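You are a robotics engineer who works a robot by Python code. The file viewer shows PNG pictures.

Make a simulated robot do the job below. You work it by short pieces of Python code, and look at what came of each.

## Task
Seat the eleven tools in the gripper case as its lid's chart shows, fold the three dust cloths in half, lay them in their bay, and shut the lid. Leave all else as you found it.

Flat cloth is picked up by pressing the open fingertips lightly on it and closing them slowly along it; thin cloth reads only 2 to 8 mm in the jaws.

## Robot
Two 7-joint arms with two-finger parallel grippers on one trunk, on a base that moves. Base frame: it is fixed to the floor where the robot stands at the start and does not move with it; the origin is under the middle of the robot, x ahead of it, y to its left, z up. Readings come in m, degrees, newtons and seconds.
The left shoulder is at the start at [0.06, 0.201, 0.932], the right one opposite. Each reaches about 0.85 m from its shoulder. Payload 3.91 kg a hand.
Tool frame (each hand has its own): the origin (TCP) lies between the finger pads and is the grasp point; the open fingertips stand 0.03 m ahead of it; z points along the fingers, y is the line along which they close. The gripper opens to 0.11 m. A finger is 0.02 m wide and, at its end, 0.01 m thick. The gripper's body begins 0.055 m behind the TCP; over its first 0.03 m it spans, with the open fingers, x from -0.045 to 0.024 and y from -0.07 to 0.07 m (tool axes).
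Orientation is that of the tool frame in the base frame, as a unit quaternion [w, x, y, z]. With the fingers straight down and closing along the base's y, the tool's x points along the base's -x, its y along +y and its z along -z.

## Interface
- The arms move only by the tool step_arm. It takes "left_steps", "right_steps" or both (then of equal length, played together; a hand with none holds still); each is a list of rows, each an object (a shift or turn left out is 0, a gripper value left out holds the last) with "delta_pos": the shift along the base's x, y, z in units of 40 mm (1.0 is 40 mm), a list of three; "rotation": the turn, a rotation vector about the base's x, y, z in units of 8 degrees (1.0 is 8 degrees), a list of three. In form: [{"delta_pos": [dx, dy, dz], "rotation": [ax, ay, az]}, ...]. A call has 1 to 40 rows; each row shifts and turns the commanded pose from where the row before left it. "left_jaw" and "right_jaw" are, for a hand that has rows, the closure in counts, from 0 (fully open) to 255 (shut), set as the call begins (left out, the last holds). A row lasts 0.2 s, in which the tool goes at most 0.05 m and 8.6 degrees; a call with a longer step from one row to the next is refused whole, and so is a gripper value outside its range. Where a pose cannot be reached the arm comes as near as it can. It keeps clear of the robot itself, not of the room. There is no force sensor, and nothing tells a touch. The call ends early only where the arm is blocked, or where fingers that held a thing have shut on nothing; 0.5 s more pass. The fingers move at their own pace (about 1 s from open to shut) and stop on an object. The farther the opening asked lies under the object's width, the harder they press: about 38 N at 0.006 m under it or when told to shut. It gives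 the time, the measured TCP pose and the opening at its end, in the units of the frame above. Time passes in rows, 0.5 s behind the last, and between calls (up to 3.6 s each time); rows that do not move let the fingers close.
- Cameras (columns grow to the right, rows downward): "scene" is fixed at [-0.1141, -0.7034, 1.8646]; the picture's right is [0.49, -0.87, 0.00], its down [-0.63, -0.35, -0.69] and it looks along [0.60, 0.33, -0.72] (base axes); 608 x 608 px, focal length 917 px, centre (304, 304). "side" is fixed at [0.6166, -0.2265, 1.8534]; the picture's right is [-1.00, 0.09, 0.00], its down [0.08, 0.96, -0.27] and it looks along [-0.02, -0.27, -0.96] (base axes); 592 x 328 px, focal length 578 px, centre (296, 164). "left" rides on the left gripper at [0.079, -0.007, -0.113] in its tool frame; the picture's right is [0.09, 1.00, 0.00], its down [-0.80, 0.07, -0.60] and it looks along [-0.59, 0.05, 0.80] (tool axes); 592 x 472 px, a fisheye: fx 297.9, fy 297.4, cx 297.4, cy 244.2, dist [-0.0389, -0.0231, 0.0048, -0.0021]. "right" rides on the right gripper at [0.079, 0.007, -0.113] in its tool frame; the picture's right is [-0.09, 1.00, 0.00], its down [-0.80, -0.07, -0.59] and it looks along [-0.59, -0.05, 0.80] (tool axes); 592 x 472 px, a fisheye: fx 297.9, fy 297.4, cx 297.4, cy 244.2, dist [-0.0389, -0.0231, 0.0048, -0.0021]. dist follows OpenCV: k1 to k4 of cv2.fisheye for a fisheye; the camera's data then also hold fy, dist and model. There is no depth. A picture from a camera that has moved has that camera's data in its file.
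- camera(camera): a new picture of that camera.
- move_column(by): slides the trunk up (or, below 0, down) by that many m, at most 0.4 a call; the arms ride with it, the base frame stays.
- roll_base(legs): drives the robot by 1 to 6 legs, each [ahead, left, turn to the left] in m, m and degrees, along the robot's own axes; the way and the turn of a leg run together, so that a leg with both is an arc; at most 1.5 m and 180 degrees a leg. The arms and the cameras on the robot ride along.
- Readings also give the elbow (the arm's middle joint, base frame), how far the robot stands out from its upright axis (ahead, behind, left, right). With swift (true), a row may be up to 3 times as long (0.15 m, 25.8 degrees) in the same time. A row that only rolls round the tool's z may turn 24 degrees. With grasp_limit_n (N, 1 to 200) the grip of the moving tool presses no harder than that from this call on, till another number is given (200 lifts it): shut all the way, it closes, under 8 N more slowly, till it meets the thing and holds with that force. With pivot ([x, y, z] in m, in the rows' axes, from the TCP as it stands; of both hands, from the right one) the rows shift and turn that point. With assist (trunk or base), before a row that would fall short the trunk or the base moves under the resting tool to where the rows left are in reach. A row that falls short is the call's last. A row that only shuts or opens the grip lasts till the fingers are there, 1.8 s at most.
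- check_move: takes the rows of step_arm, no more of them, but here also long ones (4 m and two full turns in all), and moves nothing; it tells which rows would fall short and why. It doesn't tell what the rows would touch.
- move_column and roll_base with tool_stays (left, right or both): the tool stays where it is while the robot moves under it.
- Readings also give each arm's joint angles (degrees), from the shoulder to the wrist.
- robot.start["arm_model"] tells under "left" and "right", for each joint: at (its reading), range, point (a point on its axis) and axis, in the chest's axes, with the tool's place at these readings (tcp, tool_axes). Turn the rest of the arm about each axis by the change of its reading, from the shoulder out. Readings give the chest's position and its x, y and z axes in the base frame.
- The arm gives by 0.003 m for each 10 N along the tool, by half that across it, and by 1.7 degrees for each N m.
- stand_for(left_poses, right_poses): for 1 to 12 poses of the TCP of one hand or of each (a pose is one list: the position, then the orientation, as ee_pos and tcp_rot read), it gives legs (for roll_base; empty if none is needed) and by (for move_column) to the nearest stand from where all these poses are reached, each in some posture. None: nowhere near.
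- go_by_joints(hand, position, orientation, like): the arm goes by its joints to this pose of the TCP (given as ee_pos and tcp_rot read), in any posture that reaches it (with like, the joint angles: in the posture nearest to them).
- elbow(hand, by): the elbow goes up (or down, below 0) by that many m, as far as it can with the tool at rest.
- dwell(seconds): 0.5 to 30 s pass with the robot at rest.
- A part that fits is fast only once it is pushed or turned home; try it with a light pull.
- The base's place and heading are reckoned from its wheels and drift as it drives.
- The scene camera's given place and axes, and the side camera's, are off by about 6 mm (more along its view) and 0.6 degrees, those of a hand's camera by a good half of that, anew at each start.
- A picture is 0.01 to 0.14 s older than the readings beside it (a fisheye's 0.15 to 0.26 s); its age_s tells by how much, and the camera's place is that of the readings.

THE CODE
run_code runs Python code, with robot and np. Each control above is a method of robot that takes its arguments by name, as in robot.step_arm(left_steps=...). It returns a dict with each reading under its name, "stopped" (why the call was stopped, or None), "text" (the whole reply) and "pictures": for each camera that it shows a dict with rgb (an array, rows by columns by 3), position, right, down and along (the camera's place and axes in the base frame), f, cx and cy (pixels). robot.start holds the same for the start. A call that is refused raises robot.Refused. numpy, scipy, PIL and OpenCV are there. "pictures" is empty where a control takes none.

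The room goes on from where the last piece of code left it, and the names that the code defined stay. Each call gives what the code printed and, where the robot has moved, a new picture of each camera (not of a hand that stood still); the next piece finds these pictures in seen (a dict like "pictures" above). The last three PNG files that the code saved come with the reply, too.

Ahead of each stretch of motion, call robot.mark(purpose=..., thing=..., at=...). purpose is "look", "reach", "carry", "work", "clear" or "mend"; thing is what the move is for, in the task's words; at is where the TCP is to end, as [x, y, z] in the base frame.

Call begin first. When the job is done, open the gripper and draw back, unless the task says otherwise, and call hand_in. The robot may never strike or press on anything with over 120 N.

Request:
begin()

```text
The code runs in /workdir/runs/start0.
time_s: 0.0
left_ee_pos: [0.4405, -0.0698, 1.1402]
left_tcp_rot: [-0.001, 0.0, 1.0, 0.001]
left_gripper_width: 0.11
left_joint angles: [-47.7, 45.7, -4.6, 33.3, -12.1, 114.8, 40.3]
left_elbow: [0.223, 0.115, 1.215]
right_ee_pos: [0.2783, -0.433, 1.115]
right_tcp_rot: [-0.001, 0.001, 1.0, 0.001]
right_gripper_width: 0.11
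right_joint angles: [25.7, -10.1, 3.6, 79.1, -18.3, 102.5, -27.4]
right_elbow: [0.007, -0.291, 1.253]
trunk travel left (down, up): [-0.376, 0.214]
robot x, y, heading: [-0.0004, -0.0063, 0.2]
stands out: [0.49, 0.29, 0.3, 0.5]
chest position: [0.0012, -0.0011, 0.9319]
chest axes: [[1.0, 0.0, -0.0013], [0.0, 1.0, 0.0011], [0.0013, -0.0011, 1.0]]
at 0 s; pictures: scene, right, left, side
```

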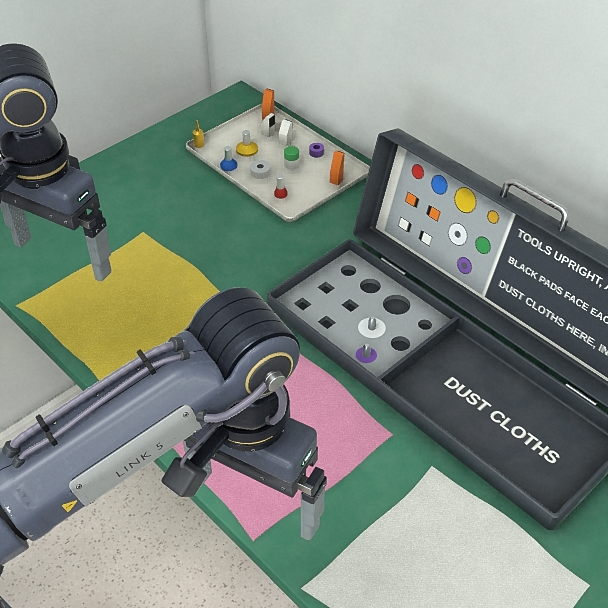

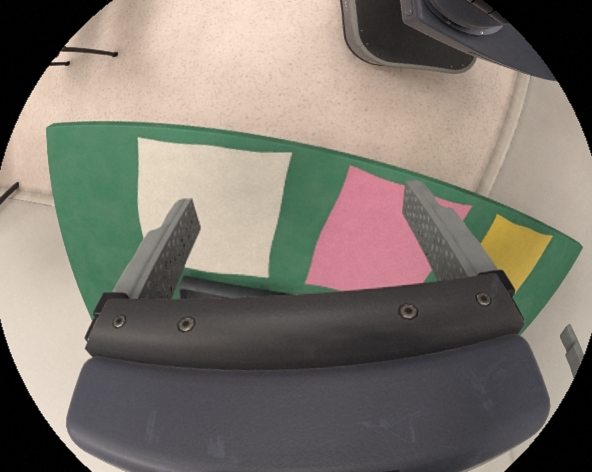

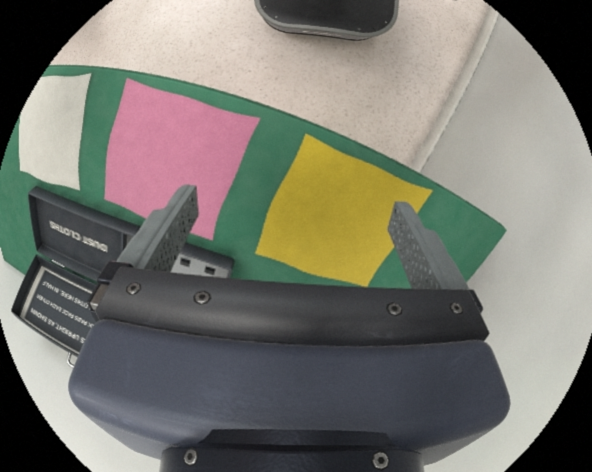

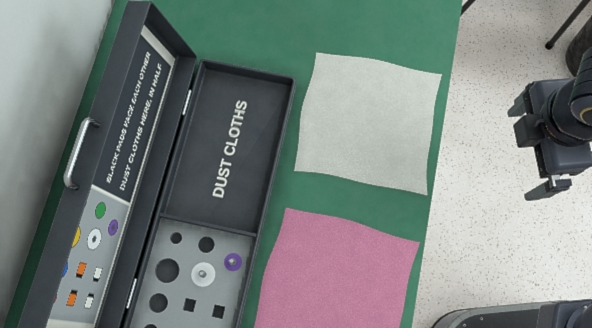

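```python
from PIL import Image
import cv2, json
st=robot.start
print(st.keys())
for k,v in st.items():
    if k not in('pictures','text'): print(k,v)
for c,p in st['pictures'].items():
    print(c,{k:(v if k!='rgb' else v.shape) for k,v in p.items()})
def crop(p,box,s,name):
    im=Image.fromarray(p['rgb'] if isinstance(p,dict) else p).crop(box)
    im=im.resize((int(im.width*s),int(im.height*s)),Image.LANCZOS); im.save(name)
P0=st['pictures']
crop(P0['scene'],(170,70,390,230),5,'a.png')
crop(P0['scene'],(350,120,608,420),4,'b.png')
crop(P0['scene'],(260,230,480,410),5,'c.png')
```

```text
dict_keys(['stopped', 'text', 'time_s', 'left_ee_pos', 'left_tcp_rot', 'left_gripper_width', 'left_joint angles', 'left_elbow', 'right_ee_pos', 'right_tcp_rot', 'right_gripper_width', 'right_joint angles', 'right_elbow', 'trunk travel left (down, up)', 'robot x, y, heading', 'stands out', 'chest position', 'chest axes', 'pictures', 'arm_model'])
stopped None
time_s 0.0
left_ee_pos [0.4405, -0.0698, 1.1402]
left_tcp_rot [-0.001, 0.0, 1.0, 0.001]
left_gripper_width 0.11
left_joint angles [-47.7, 45.7, -4.6, 33.3, -12.1, 114.8, 40.3]
left_elbow [0.223, 0.115, 1.215]
right_ee_pos [0.2783, -0.433, 1.115]
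right_tcp_rot [-0.001, 0.001, 1.0, 0.001]
right_gripper_width 0.11
right_joint angles [25.7, -10.1, 3.6, 79.1, -18.3, 102.5, -27.4]
right_elbow [0.007, -0.291, 1.253]
trunk travel left (down, up) [-0.376, 0.214]
robot x, y, heading [-0.0004, -0.0063, 0.2]
stands out [0.49, 0.29, 0.3, 0.5]
chest position [0.0012, -0.0011, 0.9319]
chest axes [[1.0, 0.0, -0.0013], [0.0, 1.0, 0.0011], [0.0013, -0.0011, 1.0]]
arm_model {'left': {'at': [-47.67, 45.67, -4.63, 33.3, -12.11, 114.78, 40.26], 'range': [[-129.0, 129.0], [-84.0, 118.0], [-147.0, 147.0], [2.0, 152.0], [-164.0, 164.0], [-115.0, 115.0], [-172.0, 172.0]], 'point': [[0.059, 0.1471, -0.1511], [0.0588, 0.2025, 0.0001], [0.1076, 0.1765, 0.0851], [0.2213, 0.1159, 0.2835], [0.2904, 0.0574, 0.3256], [0.4373, -0.067, 0.4148], [0.4374, -0.0671, 0.3448]], 'axis': [[-0.0012, 0.344, 0.939], [0.7396, 0.6323, -0.2307], [-0.4806, 0.2561, -0.8387], [0.6991, 0.6893, -0.1901], [-0.6924, 0.5862, -0.4208], [0.6461, 0.7632, 0.0002], [-0.0015, 0.0011, 1.0]], 'slides': [False, False, False, False, False, False, False], 'tcp': [0.4376, -0.0672, 0.2098], 'tool_axes': [[-1.0, -0.0002, -0.0015], [-0.0002, 1.0, -0.0011], [0.0015, -0.0011, -1.0]]}, 'right': {'at': [25.7, -10.12, 3.61, 79.14, -18.34, 102.5, -27.38], 'range': [[-129.0, 129.0], [-84.0, 118.0], [-147.0, 147.0], [2.0, 152.0], [-164.0, 164.0], [-115.0, 115.0], [-172.0, 172.0]], 'point': [[0.059, -0.1453, -0.1507], [0.0588, -0.2003, 0.0005], [0.0427, -0.2272, 0.097], [0.0049, -0.2899, 0.322], [0.0914, -0.3348, 0.3437], [0.2752, -0.4302, 0.39], [0.2753, -0.4303, 0.32]], 'axis': [[0.0012, 0.3418, -0.9398], [0.4332, 0.8468, 0.3086], [-0.1595, -0.265, 0.951], [0.3766, 0.8742, 0.3067], [0.8662, -0.4496, 0.2181], [0.4608, 0.8875, -0.0005], [0.0013, -0.0012, -1.0]], 'slides': [False, False, False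, False, False, False, False], 'tcp': [0.2755, -0.4304, 0.185], 'tool_axes': [[-1.0, 0.0011, -0.0013], [0.0011, 1.0, -0.0012], [0.0013, -0.0012, -1.0]]}}
scene {'position': array([-0.1141, -0.7034,  1.8646]), 'right': array([ 0.4853, -0.8744,  0.    ]), 'down': array([-0.6337, -0.3517, -0.689 ]), 'along': array([ 0.6024,  0.3343, -0.7248]), 'f': 916.8, 'cx': 304.0, 'cy': 304.0, 'age_s': 0.106, 'rgb': (608, 608, 3)}
right {'position': array([ 0.2   , -0.4263,  1.2284]), 'right': array([8.95e-02, 9.96e-01, 6.00e-04]), 'down': array([ 0.8029, -0.0726,  0.5917]), 'along': array([ 0.5894, -0.0524, -0.8061]), 'f': 297.9, 'cx': 297.4, 'cy': 244.2, 'fy': 297.4, 'dist': array([-0.0389, -0.0231,  0.0048, -0.0021]), 'model': 'fisheye', 'age_s': 0.198, 'rgb': (472, 592, 3)}
left {'position': array([ 0.3617, -0.0776,  1.2529]), 'right': array([-0.0877,  0.9961,  0.0017]), 'down': array([0.8028, 0.0697, 0.5923]), 'along': array([ 0.5899,  0.0533, -0.8057]), 'f': 297.9, 'cx': 297.4, 'cy': 244.2, 'fy': 297.4, 'dist': array([-0.0389, -0.0231,  0.0048, -0.0021]), 'model': 'fisheye', 'age_s': 0.184, 'rgb': (472, 592, 3)}
side {'position': array([ 0.6166, -0.2265,  1.8534]), 'right': array([-0.9961,  0.0879,  0.    ]), 'down': array([ 0.0845,  0.9577, -0.2749]), 'along': array([-0.0242, -0.2738, -0.9615]), 'f': 578.4, 'cx': 296.0, 'cy': 164.0, 'age_s': 0.091, 'rgb': (328, 592, 3)}
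at 0 s; pictures: a.png, b.png, c.png
```

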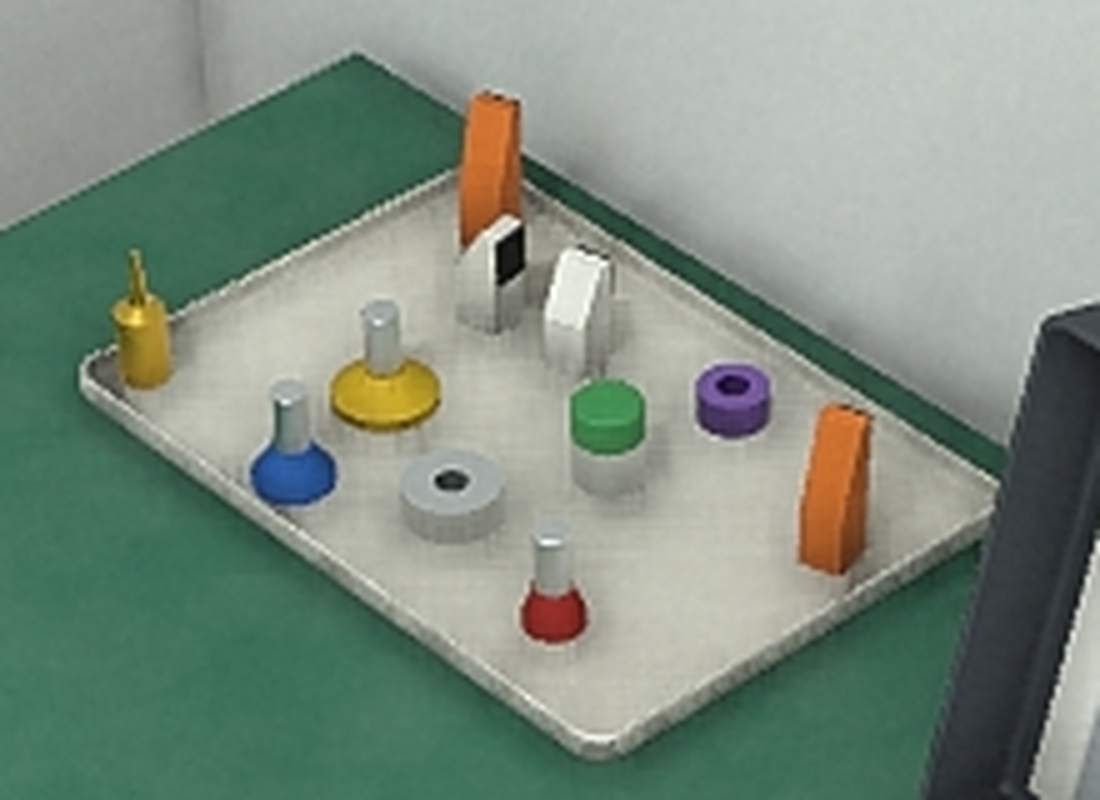

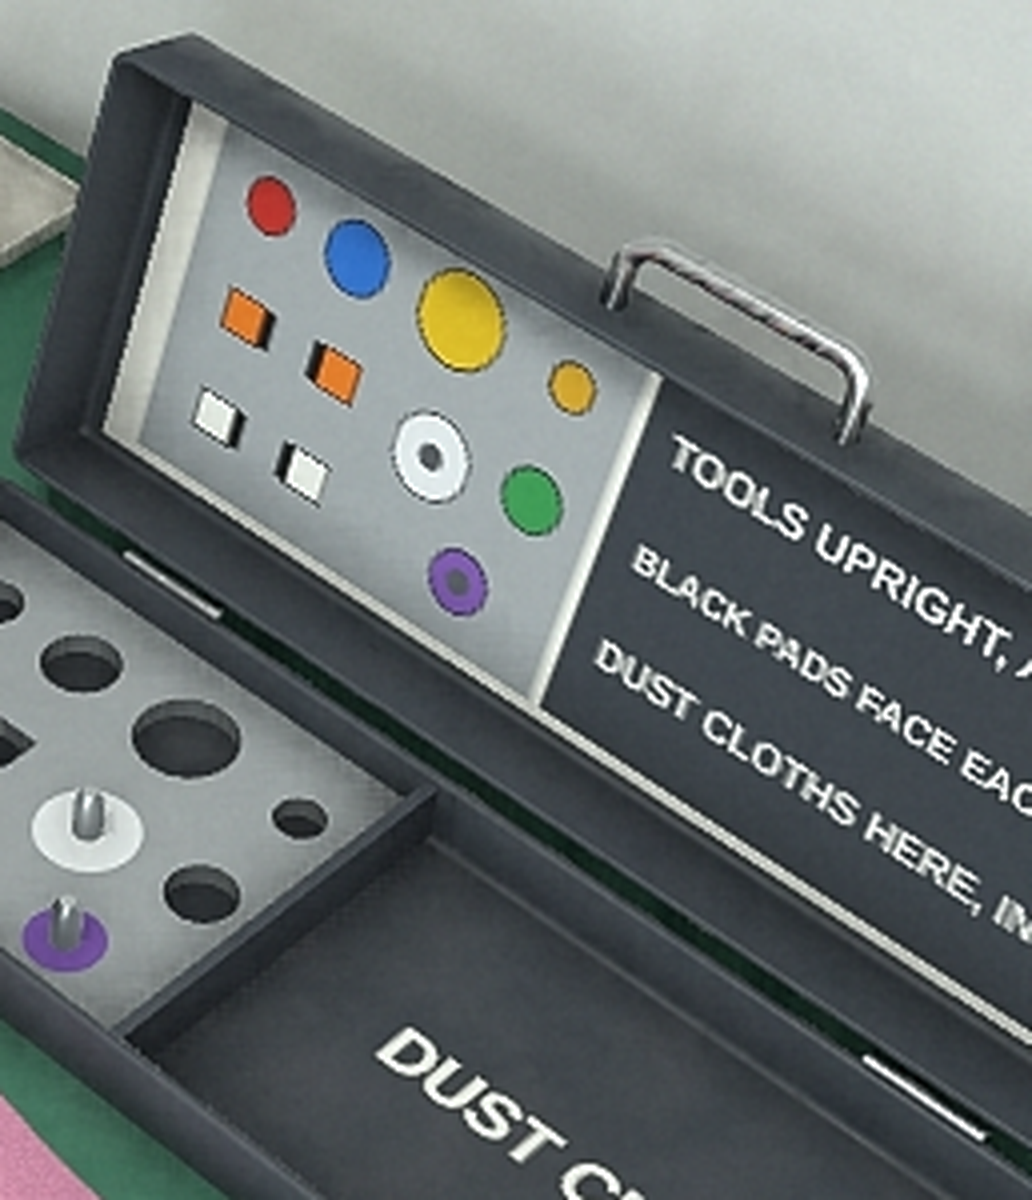

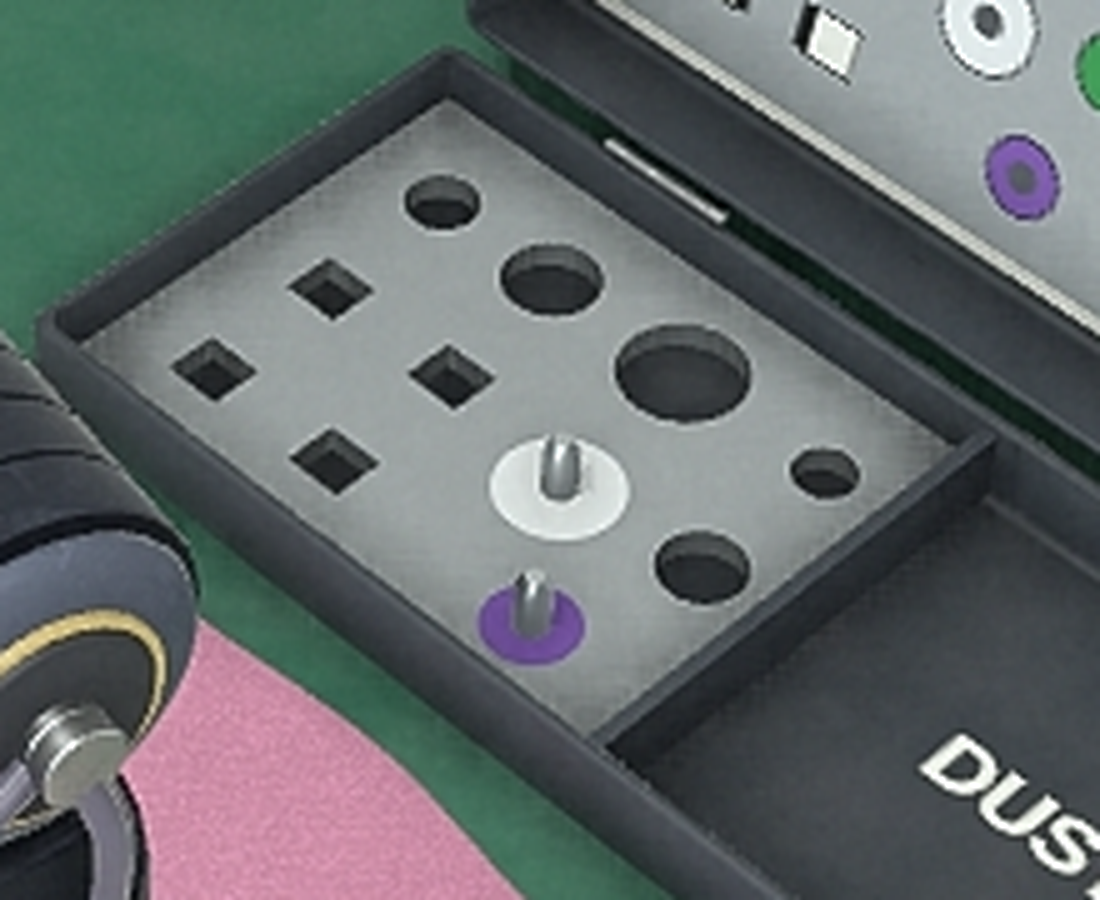

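```python
import time
def avg(cam,n=8):
    acc=None
    for i in range(n):
        r=robot.camera(camera=cam); p=r['pictures'][cam]
        acc=p['rgb'].astype(float) if acc is None else acc+p['rgb']
    q=dict(p); q['rgb']=np.clip(acc/n+0.5,0,255).astype(np.uint8); q['r']={k:v for k,v in r.items() if k not in('pictures',)}
    return q
t=time.time()
S0={c:avg(c,4) for c in ['scene','side','left','right']}
print(time.time()-t, S0['right']['r']['text'])
crop(S0['side'],(0,0,300,328),4,'a.png')
crop(S0['scene'],(0,0,608,608),2,'b.png')
crop(S0['side'],(0,0,592,328),2.5,'c.png')
for c in S0: print(c,np.abs(S0[c]['rgb'].astype(float)-P0[c]['rgb']).mean())
```

```text
6.017807722091675 taken
scene 1.1411705404547554
side 0.6989037436827071
left 6.178697367918766
right 1.7634085356542983
at 0 s; pictures: a.png, b.png, c.png
```

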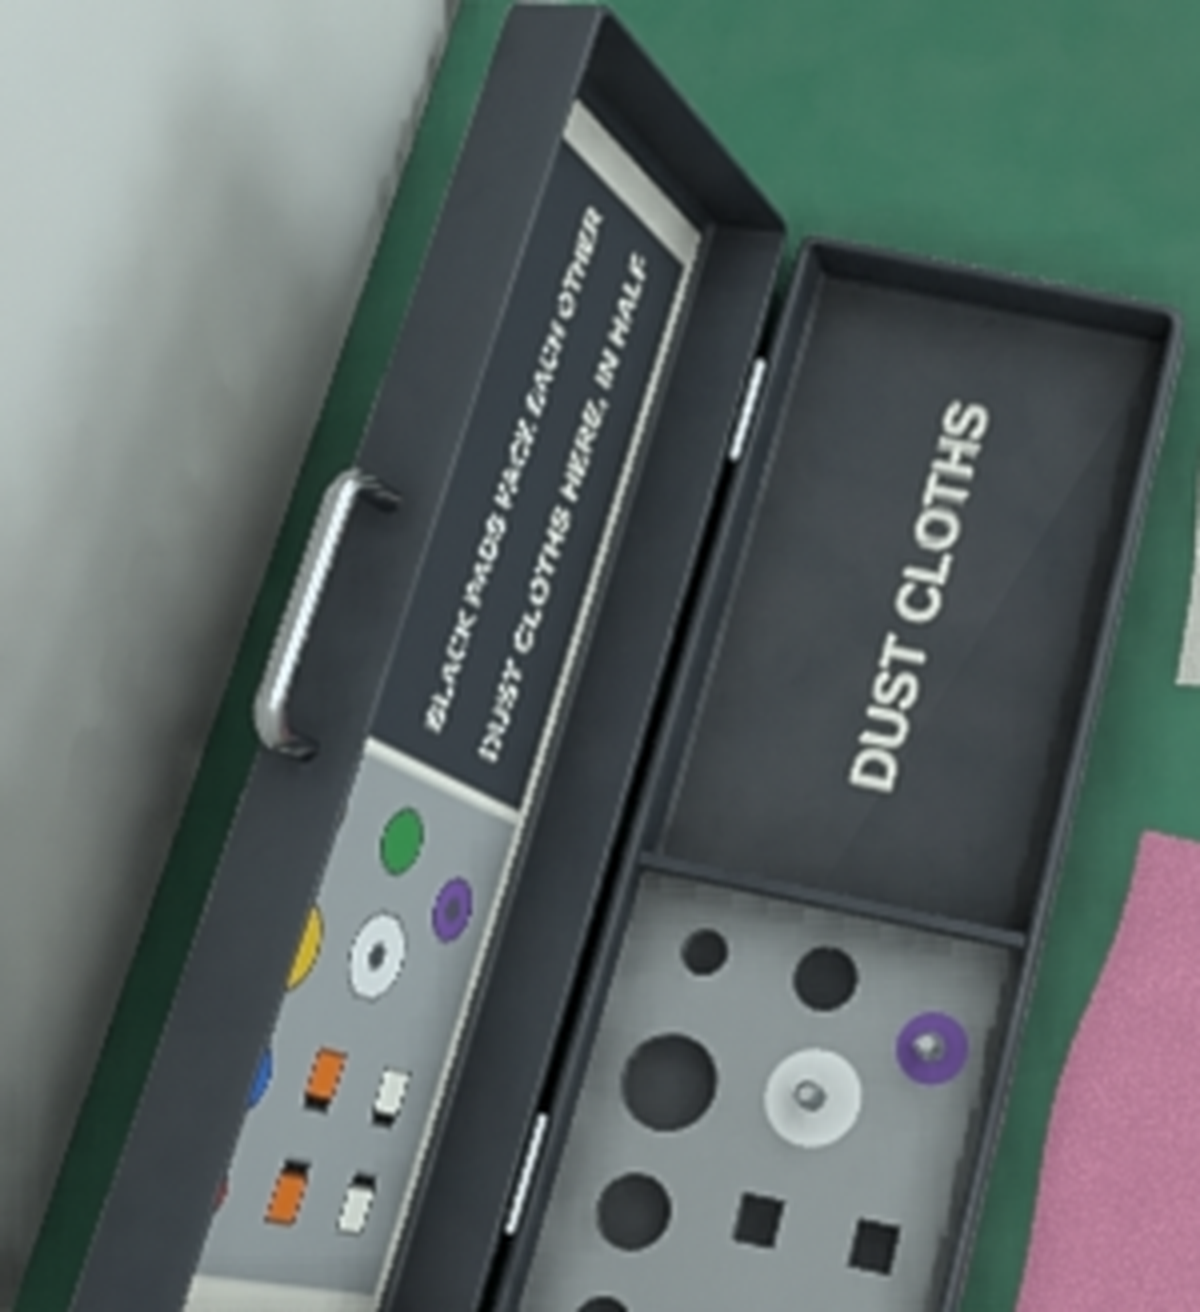

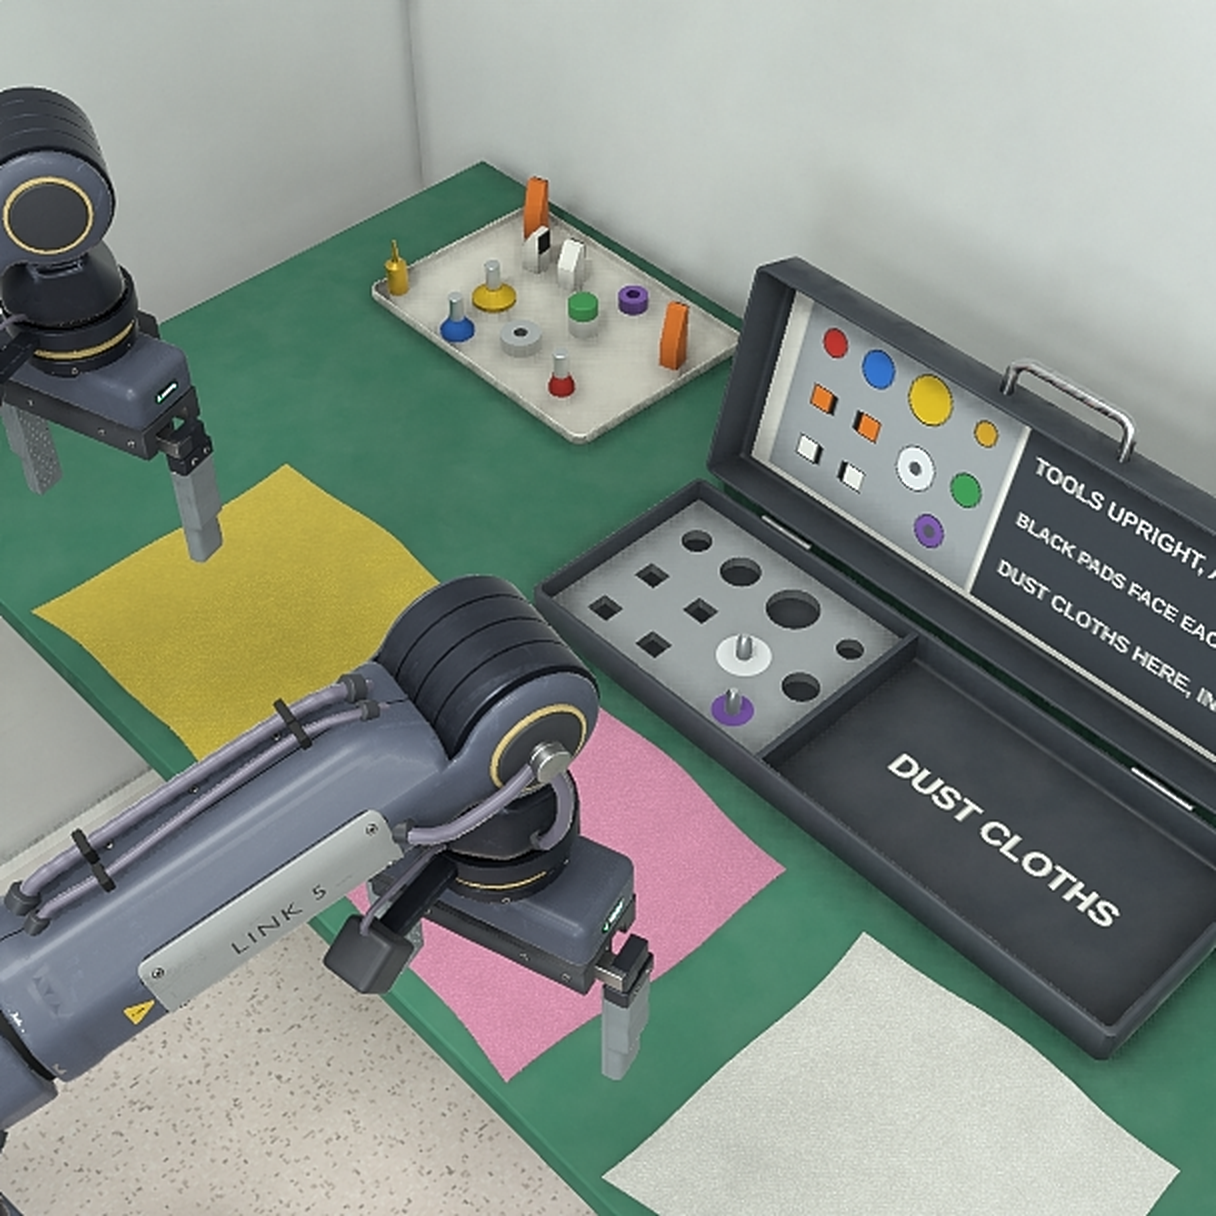

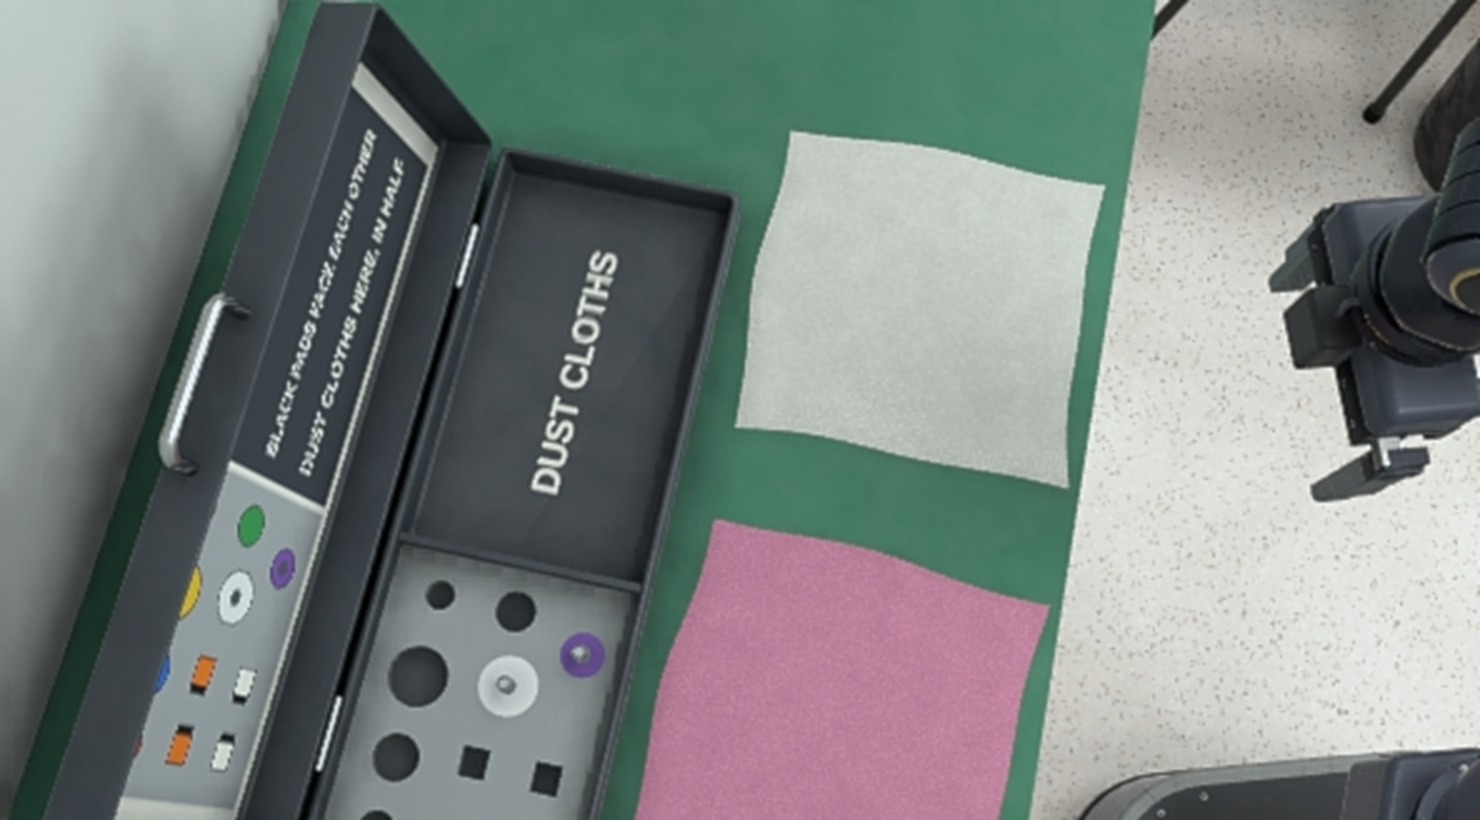

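```python
from scipy.spatial.transform import Rotation as Rot
from scipy.optimize import least_squares
np.set_printoptions(precision=4,suppress=True,linewidth=160)
def camR(p): return np.array([p['right'],p['down'],p['along']],float).T
def ray(p,uv):
    u,v=uv
    x=(u-p['cx'])/p['f']; y=(v-p['cy'])/p.get('fy',p['f'])
    if p.get('model')=='fisheye':
        k=p['dist']; rd=np.hypot(x,y); th=rd
        for i in range(20):
            t2=th*th
            f=th*(1+k[0]*t2+k[1]*t2**2+k[2]*t2**3+k[3]*t2**4)-rd
            df=1+3*k[0]*t2+5*k[1]*t2**2+7*k[2]*t2**3+9*k[3]*t2**4
            th-=f/df
        s=np.sin(th)/max(rd,1e-12)
        d=np.array([x*s,y*s,np.cos(th)])
    else: d=np.array([x,y,1.0])
    d=camR(p)@d
    return np.array(p['position'],float),d/np.linalg.norm(d)
def proj(p,X):
    X=np.asarray(X,float); c=(X-np.array(p['position']))@np.linalg.inv(camR(p)).T
    x,y,z=c[...,0],c[...,1],c[...,2]
    if p.get('model')=='fisheye':
        k=p['dist']; r=np.hypot(x,y); th=np.arctan2(r,z); t2=th*th
        rd=th*(1+k[0]*t2+k[1]*t2**2+k[2]*t2**3+k[3]*t2**4); s=rd/np.maximum(r,1e-12)
        return np.stack([p['cx']+p['f']*x*s,p['cy']+p['fy']*y*s],-1)
    return np.stack([p['cx']+p['f']*x/z,p['cy']+p['f']*y/z],-1)
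def onz(p,uv,z):
    o,d=ray(p,uv); return o+d*(z-o[2])/d[2]
def tri(obs):
    A=np.zeros((3,3));b=np.zeros(3)
    for p,uv in obs:
        o,d=ray(p,uv); M=np.eye(3)-np.outer(d,d); A+=M;b+=M@o
    X=np.linalg.solve(A,b)
    return X,[np.round(proj(p,X)-np.array(uv),1) for p,uv in obs]
sc,sd,L0,R0=S0['scene'],S0['side'],S0['left'],S0['right']
def c2(uv,box0,s): return ((uv[0]+0.5)/s-0.5+box0[0],(uv[1]+0.5)/s-0.5+box0[1])
pts={'white far-left corner':((863,933),(737,427)),'white far right':((1180,1171),(791,131)),'white near left':((603,1177),(1068,488)),
'pink far right':((785,871),(715,520)),'pink near right':((508,1082),(1049,605)),
'purple disc':((732,710),(582,655)),'white disc':((744,656),(508,686)),'green hole':((800,687),(516,611)),'gold hole':((850,649),(440,595)),'yellow hole':((793,609),(418,676)),'blue hole':((740,571),(396,757)),
'sq or2':((700,610),(474,763)),'sq w2':((654,644),(546,779)),'case near right top':((1104,1038),(737,198)),'divider far':((913,638),(402,539)),'divider near':((760,759),(642,588)),
'chart green':((965,490),(251,525)),'chart purple':((929,531),(282,568)),'chart white':((915,468),(235,597)),
'handle L foot':((1008,390),(190,467)),'handle R foot':((1126,458),(243,313))}
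for k,(a,b) in pts.items():
    print(k,*tri([(sc,c2(a,(0,0),2)),(sd,c2(b,(0,0),2.5))]))
crop(L0,(0,0,592,472),2.5,'a.png');crop(R0,(0,0,592,472),2.5,'b.png')
```

```text
white far-left corner [ 0.5928 -0.5142  0.7931] [array([ 1.4, -0.3]), array([0.6, 0.8])]
white far right [ 0.5279 -0.7577  0.7921] [array([ 1.4, -0.3]), array([0.5, 0.7])]
white near left [ 0.3491 -0.4449  0.7928] [array([ 1.8, -0.2]), array([0.8, 0.9])]
pink far right [ 0.6154 -0.4444  0.7907] [array([ 1.4, -0.2]), array([0.7, 0.8])]
pink near right [ 0.3763 -0.3591  0.7929] [array([ 1.5, -0.1]), array([0.7, 0.8])]
purple disc [ 0.7184 -0.3507  0.808 ] [array([ 1.5, -0.2]), array([0.8, 1. ])]
white disc [ 0.7726 -0.3339  0.8073] [array([ 1.2, -0.2]), array([0.7, 0.9])]
green hole [ 0.7639 -0.3862  0.8087] [array([ 1.6, -0.3]), array([0.8, 1.1])]
gold hole [ 0.8186 -0.4032  0.8082] [array([ 1.3, -0.3]), array([0.7, 0.9])]
yellow hole [ 0.836  -0.3463  0.8084] [array([ 1.3, -0.3]), array([0.7, 1. ])]
blue hole [ 0.8526 -0.2912  0.8095] [array([ 1.3, -0.2]), array([0.7, 1. ])]
sq or2 [ 0.7984 -0.2824  0.809 ] [array([ 1.3, -0.2]), array([0.7, 0.9])]
sq w2 [ 0.7488 -0.2673  0.8083] [array([ 1.2, -0.1]), array([0.6, 0.8])]
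case near right top [ 0.5767 -0.6877  0.8223] [array([ 2.7, -0.7]), array([1.1, 1.5])]
divider far [ 0.8426 -0.4444  0.8199] [array([ 1.2, -0.3]), array([0.7, 0.8])]
divider near [ 0.6722 -0.3937  0.8248] [array([ 0.5, -0.1]), array([0.3, 0.3])]
chart green [ 0.9216 -0.4429  0.9114] [array([ 1.4, -0.5]), array([0.9, 1.1])]
chart purple [ 0.9161 -0.4221  0.8626] [array([ 1.3, -0.4]), array([0.8, 1. ])]
chart white [ 0.9345 -0.3973  0.9038] [array([ 1.3, -0.4]), array([0.8, 1. ])]
handle L foot [ 0.9253 -0.4585  1.0134] [array([ 1. , -0.4]), array([0.7, 0.8])]
handle R foot [ 0.8956 -0.5552  1.0123] [array([ 0.2, -0.1]), array([0.1, 0.2])]
at 0 s; pictures: a.png, b.png
```

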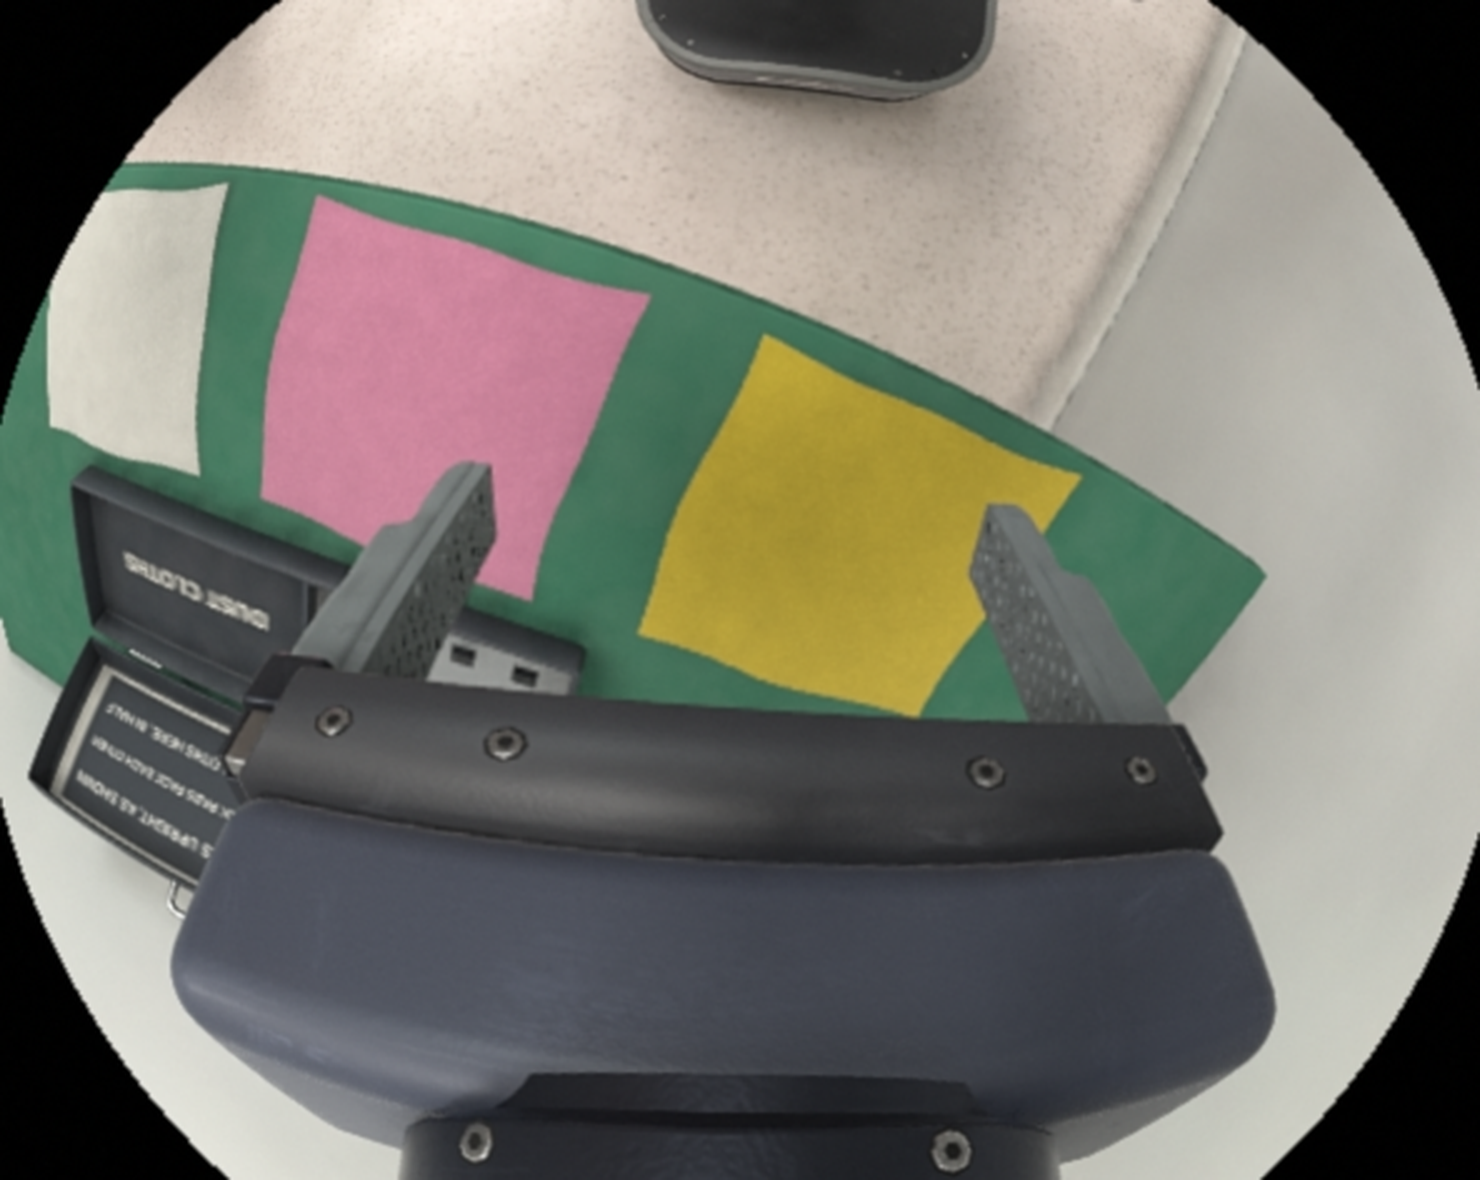

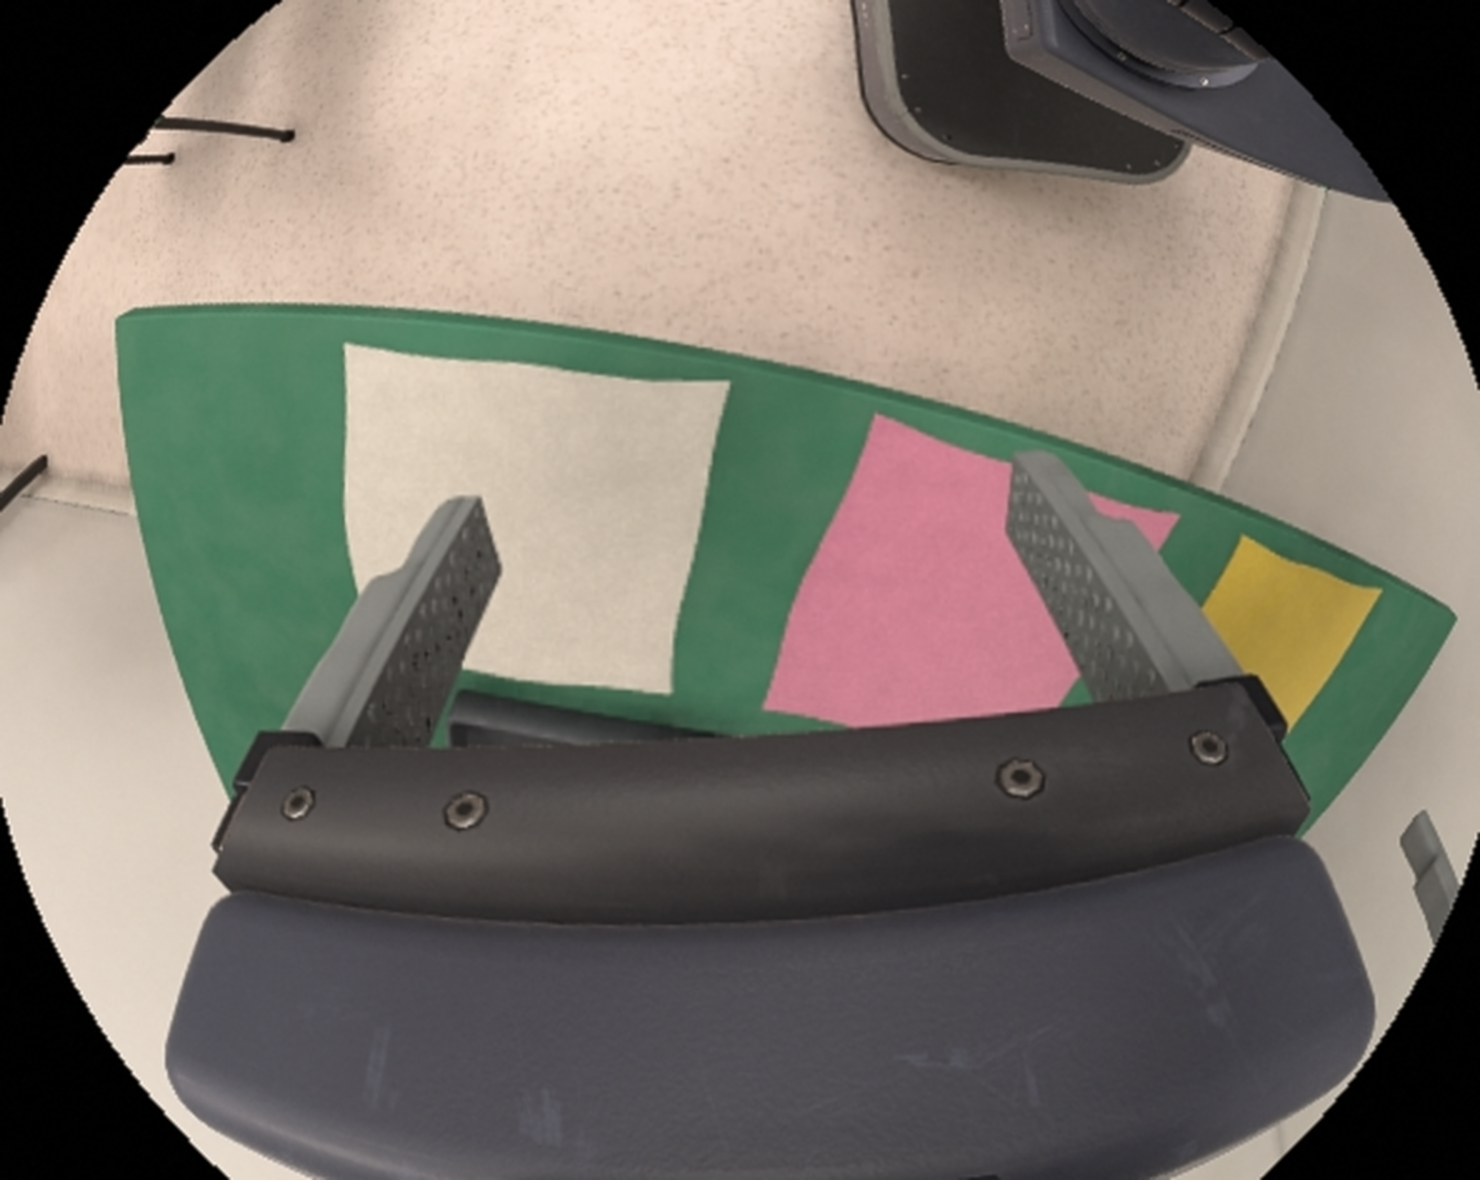

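```python
def h(uv): return c2(uv,(0,0),2.5)
def s2(uv): return c2(uv,(0,0),2)
obs0={
'w_fl':[(sc,s2((863,933))),(sd,h((737,427))),(L0,h((199,475))),(R0,h((671,694)))],
'w_fr':[(sc,s2((1180,1171))),(sd,h((791,131))),(L0,h((51,427)))],
'w_nl':[(sc,s2((603,1177))),(sd,h((1068,488))),(L0,h((228,183))),(R0,h((730,381)))],
'w_nr':[(sd,h((1105,185))),(R0,h((345,344)))],
'p_fr':[(sc,s2((785,871))),(sd,h((715,520))),(L0,h((261,496))),(R0,h((763,709)))],
'p_nr':[(sc,s2((508,1082))),(sd,h((1049,605))),(L0,h((317,196))),(R0,h((876,414)))],
'p_nl':[(L0,h((651,295))),(R0,h((1180,514)))],
'y_nr':[(L0,h((764,334))),(R0,h((1242,535)))],
'y_nl':[(L0,h((1082,477))),(R0,h((1383,590))),(sc,s2((32,611)))],
'y_fl':[(L0,h((920,716))),(sc,s2((288,464)))],
't_nl':[(L0,h((1266,575))),(R0,h((1456,618)))],
'sqw2':[(sc,s2((654,644))),(sd,h((546,779))),(L0,h((463,655)))],
'sqw1':[(sc,s2((605,608))),(L0,h((525,676)))],
}
for k,o in obs0.items(): print(k,*tri(o))
zt=0.79
for k,(p,uv) in {'t_nr':(R0,h((117,322))),'t_fl':(sc,s2((484,161))),'t_nl':(L0,h((1266,575))),'edge sd1':(sd,h((1152,0))),'edge sd2':(sd,h((1028,819))),'far sd':(sd,h((285,2))),'far sd2':(sd,h((5,815))),'p_fl':(L0,h((531,600))),'y_fr':(L0,h((638,633)))}.items(): print(k,onz(p,uv,zt))
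def a5(uv): return c2(uv,(170,70),5)
for k,uv in {'tray nl':(80,368),'tray nr':(600,750),'tray fr':(1020,495),'tray fl':(490,158)}.items(): print(k,onz(sc,a5(uv),0.80))
for k,uv in {'gold':(145,375),'blue':(293,478),'yellow':(385,398),'grey':(452,510),'red':(554,618),'green':(608,470),'purple':(733,413),'or_r':(833,555),'or_l':(490,250),'w1':(490,318),'w2':(577,360)}.items(): print(k,onz(sc,a5(uv),0.795))
for k,uv in {'base':(905,100),'b2':(720,85)}.items(): print(k,onz(L0,h(uv),0.1))
```

```text
w_fl [ 0.5917 -0.5161  0.797 ] [array([ 2.6, -0.7]), array([ 1.1, -0.8]), array([ 0.5, -0.5]), array([1.6, 0.1])]
w_fr [ 0.528  -0.7574  0.794 ] [array([ 1.6, -1.2]), array([0.5, 0.4]), array([ 0.2, -0.5])]
w_nl [ 0.348  -0.4465  0.7935] [array([2.4, 0.9]), array([ 1.3, -0. ]), array([ 1. , -1.3]), array([1. , 2.4])]
w_nr [ 0.2787 -0.6985  0.7837] [array([ 0.7, -2.2]), array([ 2.5, -0.1])]
p_fr [ 0.6137 -0.4463  0.7965] [array([ 2.3, -1.2]), array([ 1.5, -0.8]), array([ 0.9, -0.1]), array([ 0.9, -0.3])]
p_nr [ 0.3757 -0.3597  0.7942] [array([ 1.6, -0. ]), array([1.2, 0.4]), array([ 1.3, -1.5]), array([-0.6,  2.1])]
p_nl [ 0.4552 -0.1235  0.8021] [array([ 1.2, -2.2]), array([-0.8,  1.8])]
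y_nr [ 0.4758 -0.0528  0.8024] [array([ 1.2, -2.1]), array([-0.7,  1.6])]
y_nl [0.544  0.1853 0.8047] [array([ 1.7, -2.4]), array([-0.6,  1. ]), array([ 1.2, -0.9])]
y_fl [0.7846 0.1111 0.8059] [array([-0.2, -0.9]), array([ 0.2, -1.2])]
t_nl [0.6117 0.4276 0.7937] [array([ 0.9, -1.2]), array([-0.5,  1. ])]
sqw2 [ 0.7465 -0.2693  0.8136] [array([ 1.7, -1.1]), array([ 1.5, -0.5]), array([ 1.2, -0.1])]
sqw1 [ 0.7559 -0.2181  0.8197] [array([ 0.3, -1.1]), array([-0. , -0.9])]
t_nr [ 0.1857 -0.9336  0.79  ]
t_fl [1.2838 0.2223 0.79  ]
t_nl [0.6173 0.4304 0.79  ]
edge sd1 [ 0.2176 -0.8535  0.79  ]
edge sd2 [ 0.4137 -0.2121  0.79  ]
far sd [ 0.9365 -0.915   0.79  ]
far sd2 [ 1.1351 -0.2785  0.79  ]
p_fl [ 0.7042 -0.2151  0.79  ]
y_fr [ 0.7293 -0.1292  0.79  ]
tray nl [1.0332 0.1937 0.8   ]
tray nr [ 0.9372 -0.0911  0.8   ]
tray fr [ 1.1381 -0.1569  0.8   ]
tray fl [1.2312 0.1276 0.8   ]
gold [1.047  0.1734 0.795 ]
blue [1.0205 0.0893 0.795 ]
yellow [1.0795 0.0849 0.795 ]
grey [1.033  0.0271 0.795 ]
red [ 0.9971 -0.0376  0.795 ]
green [ 1.0822 -0.0119  0.795 ]
purple [ 1.136  -0.0363  0.795 ]
or_r [ 1.0785 -0.1095  0.795 ]
or_l [1.1824 0.099  0.795 ]
w1 [1.1434 0.0759 0.795 ]
w2 [1.1362 0.0325 0.795 ]
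base [0.2437 0.1539 0.1   ]
b2 [ 0.2569 -0.1204  0.1   ]
at 0 s; pictures: none, as the robot has not moved
```

```python
YAW=np.radians(-17.5)
nU=np.array([np.cos(YAW),np.sin(YAW),0]); nV=np.array([-np.sin(YAW),np.cos(YAW),0])
def uvz(X): X=np.asarray(X); return np.array([X@nU,X@nV,X[2]])
def xyz(u,v,z): return nU*u+nV*v+np.array([0,0,z])
print('left wall',uvz(onz(L0,h((1120,270)),0)),uvz(onz(L0,h((1030,400)),0)),uvz(onz(R0,h((1235,370)),0)))
print('right wall?',uvz(onz(R0,h((60,480)),0)),uvz(onz(R0,h((130,492)),0)))
print('tripod',uvz(onz(R0,h((290,135)),0)),uvz(onz(R0,h((168,158)),0)),uvz(onz(R0,h((42,462)),0)))
for z in (0.15,0.25,0.35):
    print(z,'base',onz(L0,h((640,10)),z),onz(L0,h((820,95)),z),onz(L0,h((995,20)),z),onz(R0,h((940,165)),z),onz(R0,h((1160,180)),z),onz(R0,h((865,100)),z),onz(sd,h((1085,815)),z),onz(sd,h((1250,765)),z))
for z in (0.7,0.8,0.9):
    print(z,'trunk',onz(R0,h((1008,55)),z),onz(R0,h((1175,135)),z),onz(R0,h((1390,200)),z),onz(sd,h((1352,768)),z),onz(sd,h((1345,815)),z))
crop(R0,(330,0,592,130),5,'a.png');crop(sd,(420,240,592,328),7,'b.png')
print(robot.check_move.__doc__, robot.stand_for.__doc__)
```

```text
left wall [0.2443 0.7255 0.    ] [0.5623 0.6943 0.    ] [0.3984 0.6839 0.    ]
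right wall? [ 1.1634 -2.0983  0.    ] [ 1.1658 -1.735   0.    ]
tripod [ 0.3287 -1.1853  0.    ] [ 0.328  -1.5477  0.    ] [ 1.112  -2.1961  0.    ]
0.15 base [ 0.1365 -0.2425  0.15  ] [0.2627 0.0222 0.15  ] [0.0714 0.2652 0.15  ] [ 0.2309 -0.1498  0.15  ] [0.2148 0.2238 0.15  ] [ 0.1299 -0.2518  0.15  ] [ 0.2266 -0.2021  0.15  ] [ 0.03   -0.2401  0.15  ]
0.25 base [ 0.1569 -0.2275  0.25  ] [0.2716 0.0132 0.25  ] [0.0977 0.2341 0.25  ] [ 0.228  -0.1755  0.25  ] [0.2134 0.1636 0.25  ] [ 0.1364 -0.268   0.25  ] [ 0.2495 -0.2035  0.25  ] [ 0.0644 -0.2393  0.25  ]
0.35 base [ 0.1774 -0.2126  0.35  ] [0.2806 0.0041 0.35  ] [0.124 0.203 0.35 ] [ 0.2252 -0.2011  0.35  ] [0.2121 0.1033 0.35  ] [ 0.1429 -0.2842  0.35  ] [ 0.2724 -0.205   0.35  ] [ 0.0989 -0.2385  0.35  ]
0.7 trunk [ 0.1212 -0.2335  0.7   ] [ 0.1644 -0.0913  0.7   ] [0.1478 0.2094 0.7   ] [ 0.1411 -0.2265  0.7   ] [ 0.1536 -0.1924  0.7   ]
0.8 trunk [ 0.1361 -0.27    0.8   ] [ 0.1711 -0.1547  0.8   ] [0.1577 0.0891 0.8   ] [ 0.1823 -0.2265  0.8   ] [ 0.1937 -0.1954  0.8   ]
0.9 trunk [ 0.151  -0.3065  0.9   ] [ 0.1779 -0.2181  0.9   ] [ 0.1676 -0.0312  0.9   ] [ 0.2235 -0.2265  0.9   ] [ 0.2339 -0.1983  0.9   ]
None None
at 0 s; pictures: a.png, b.png
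```

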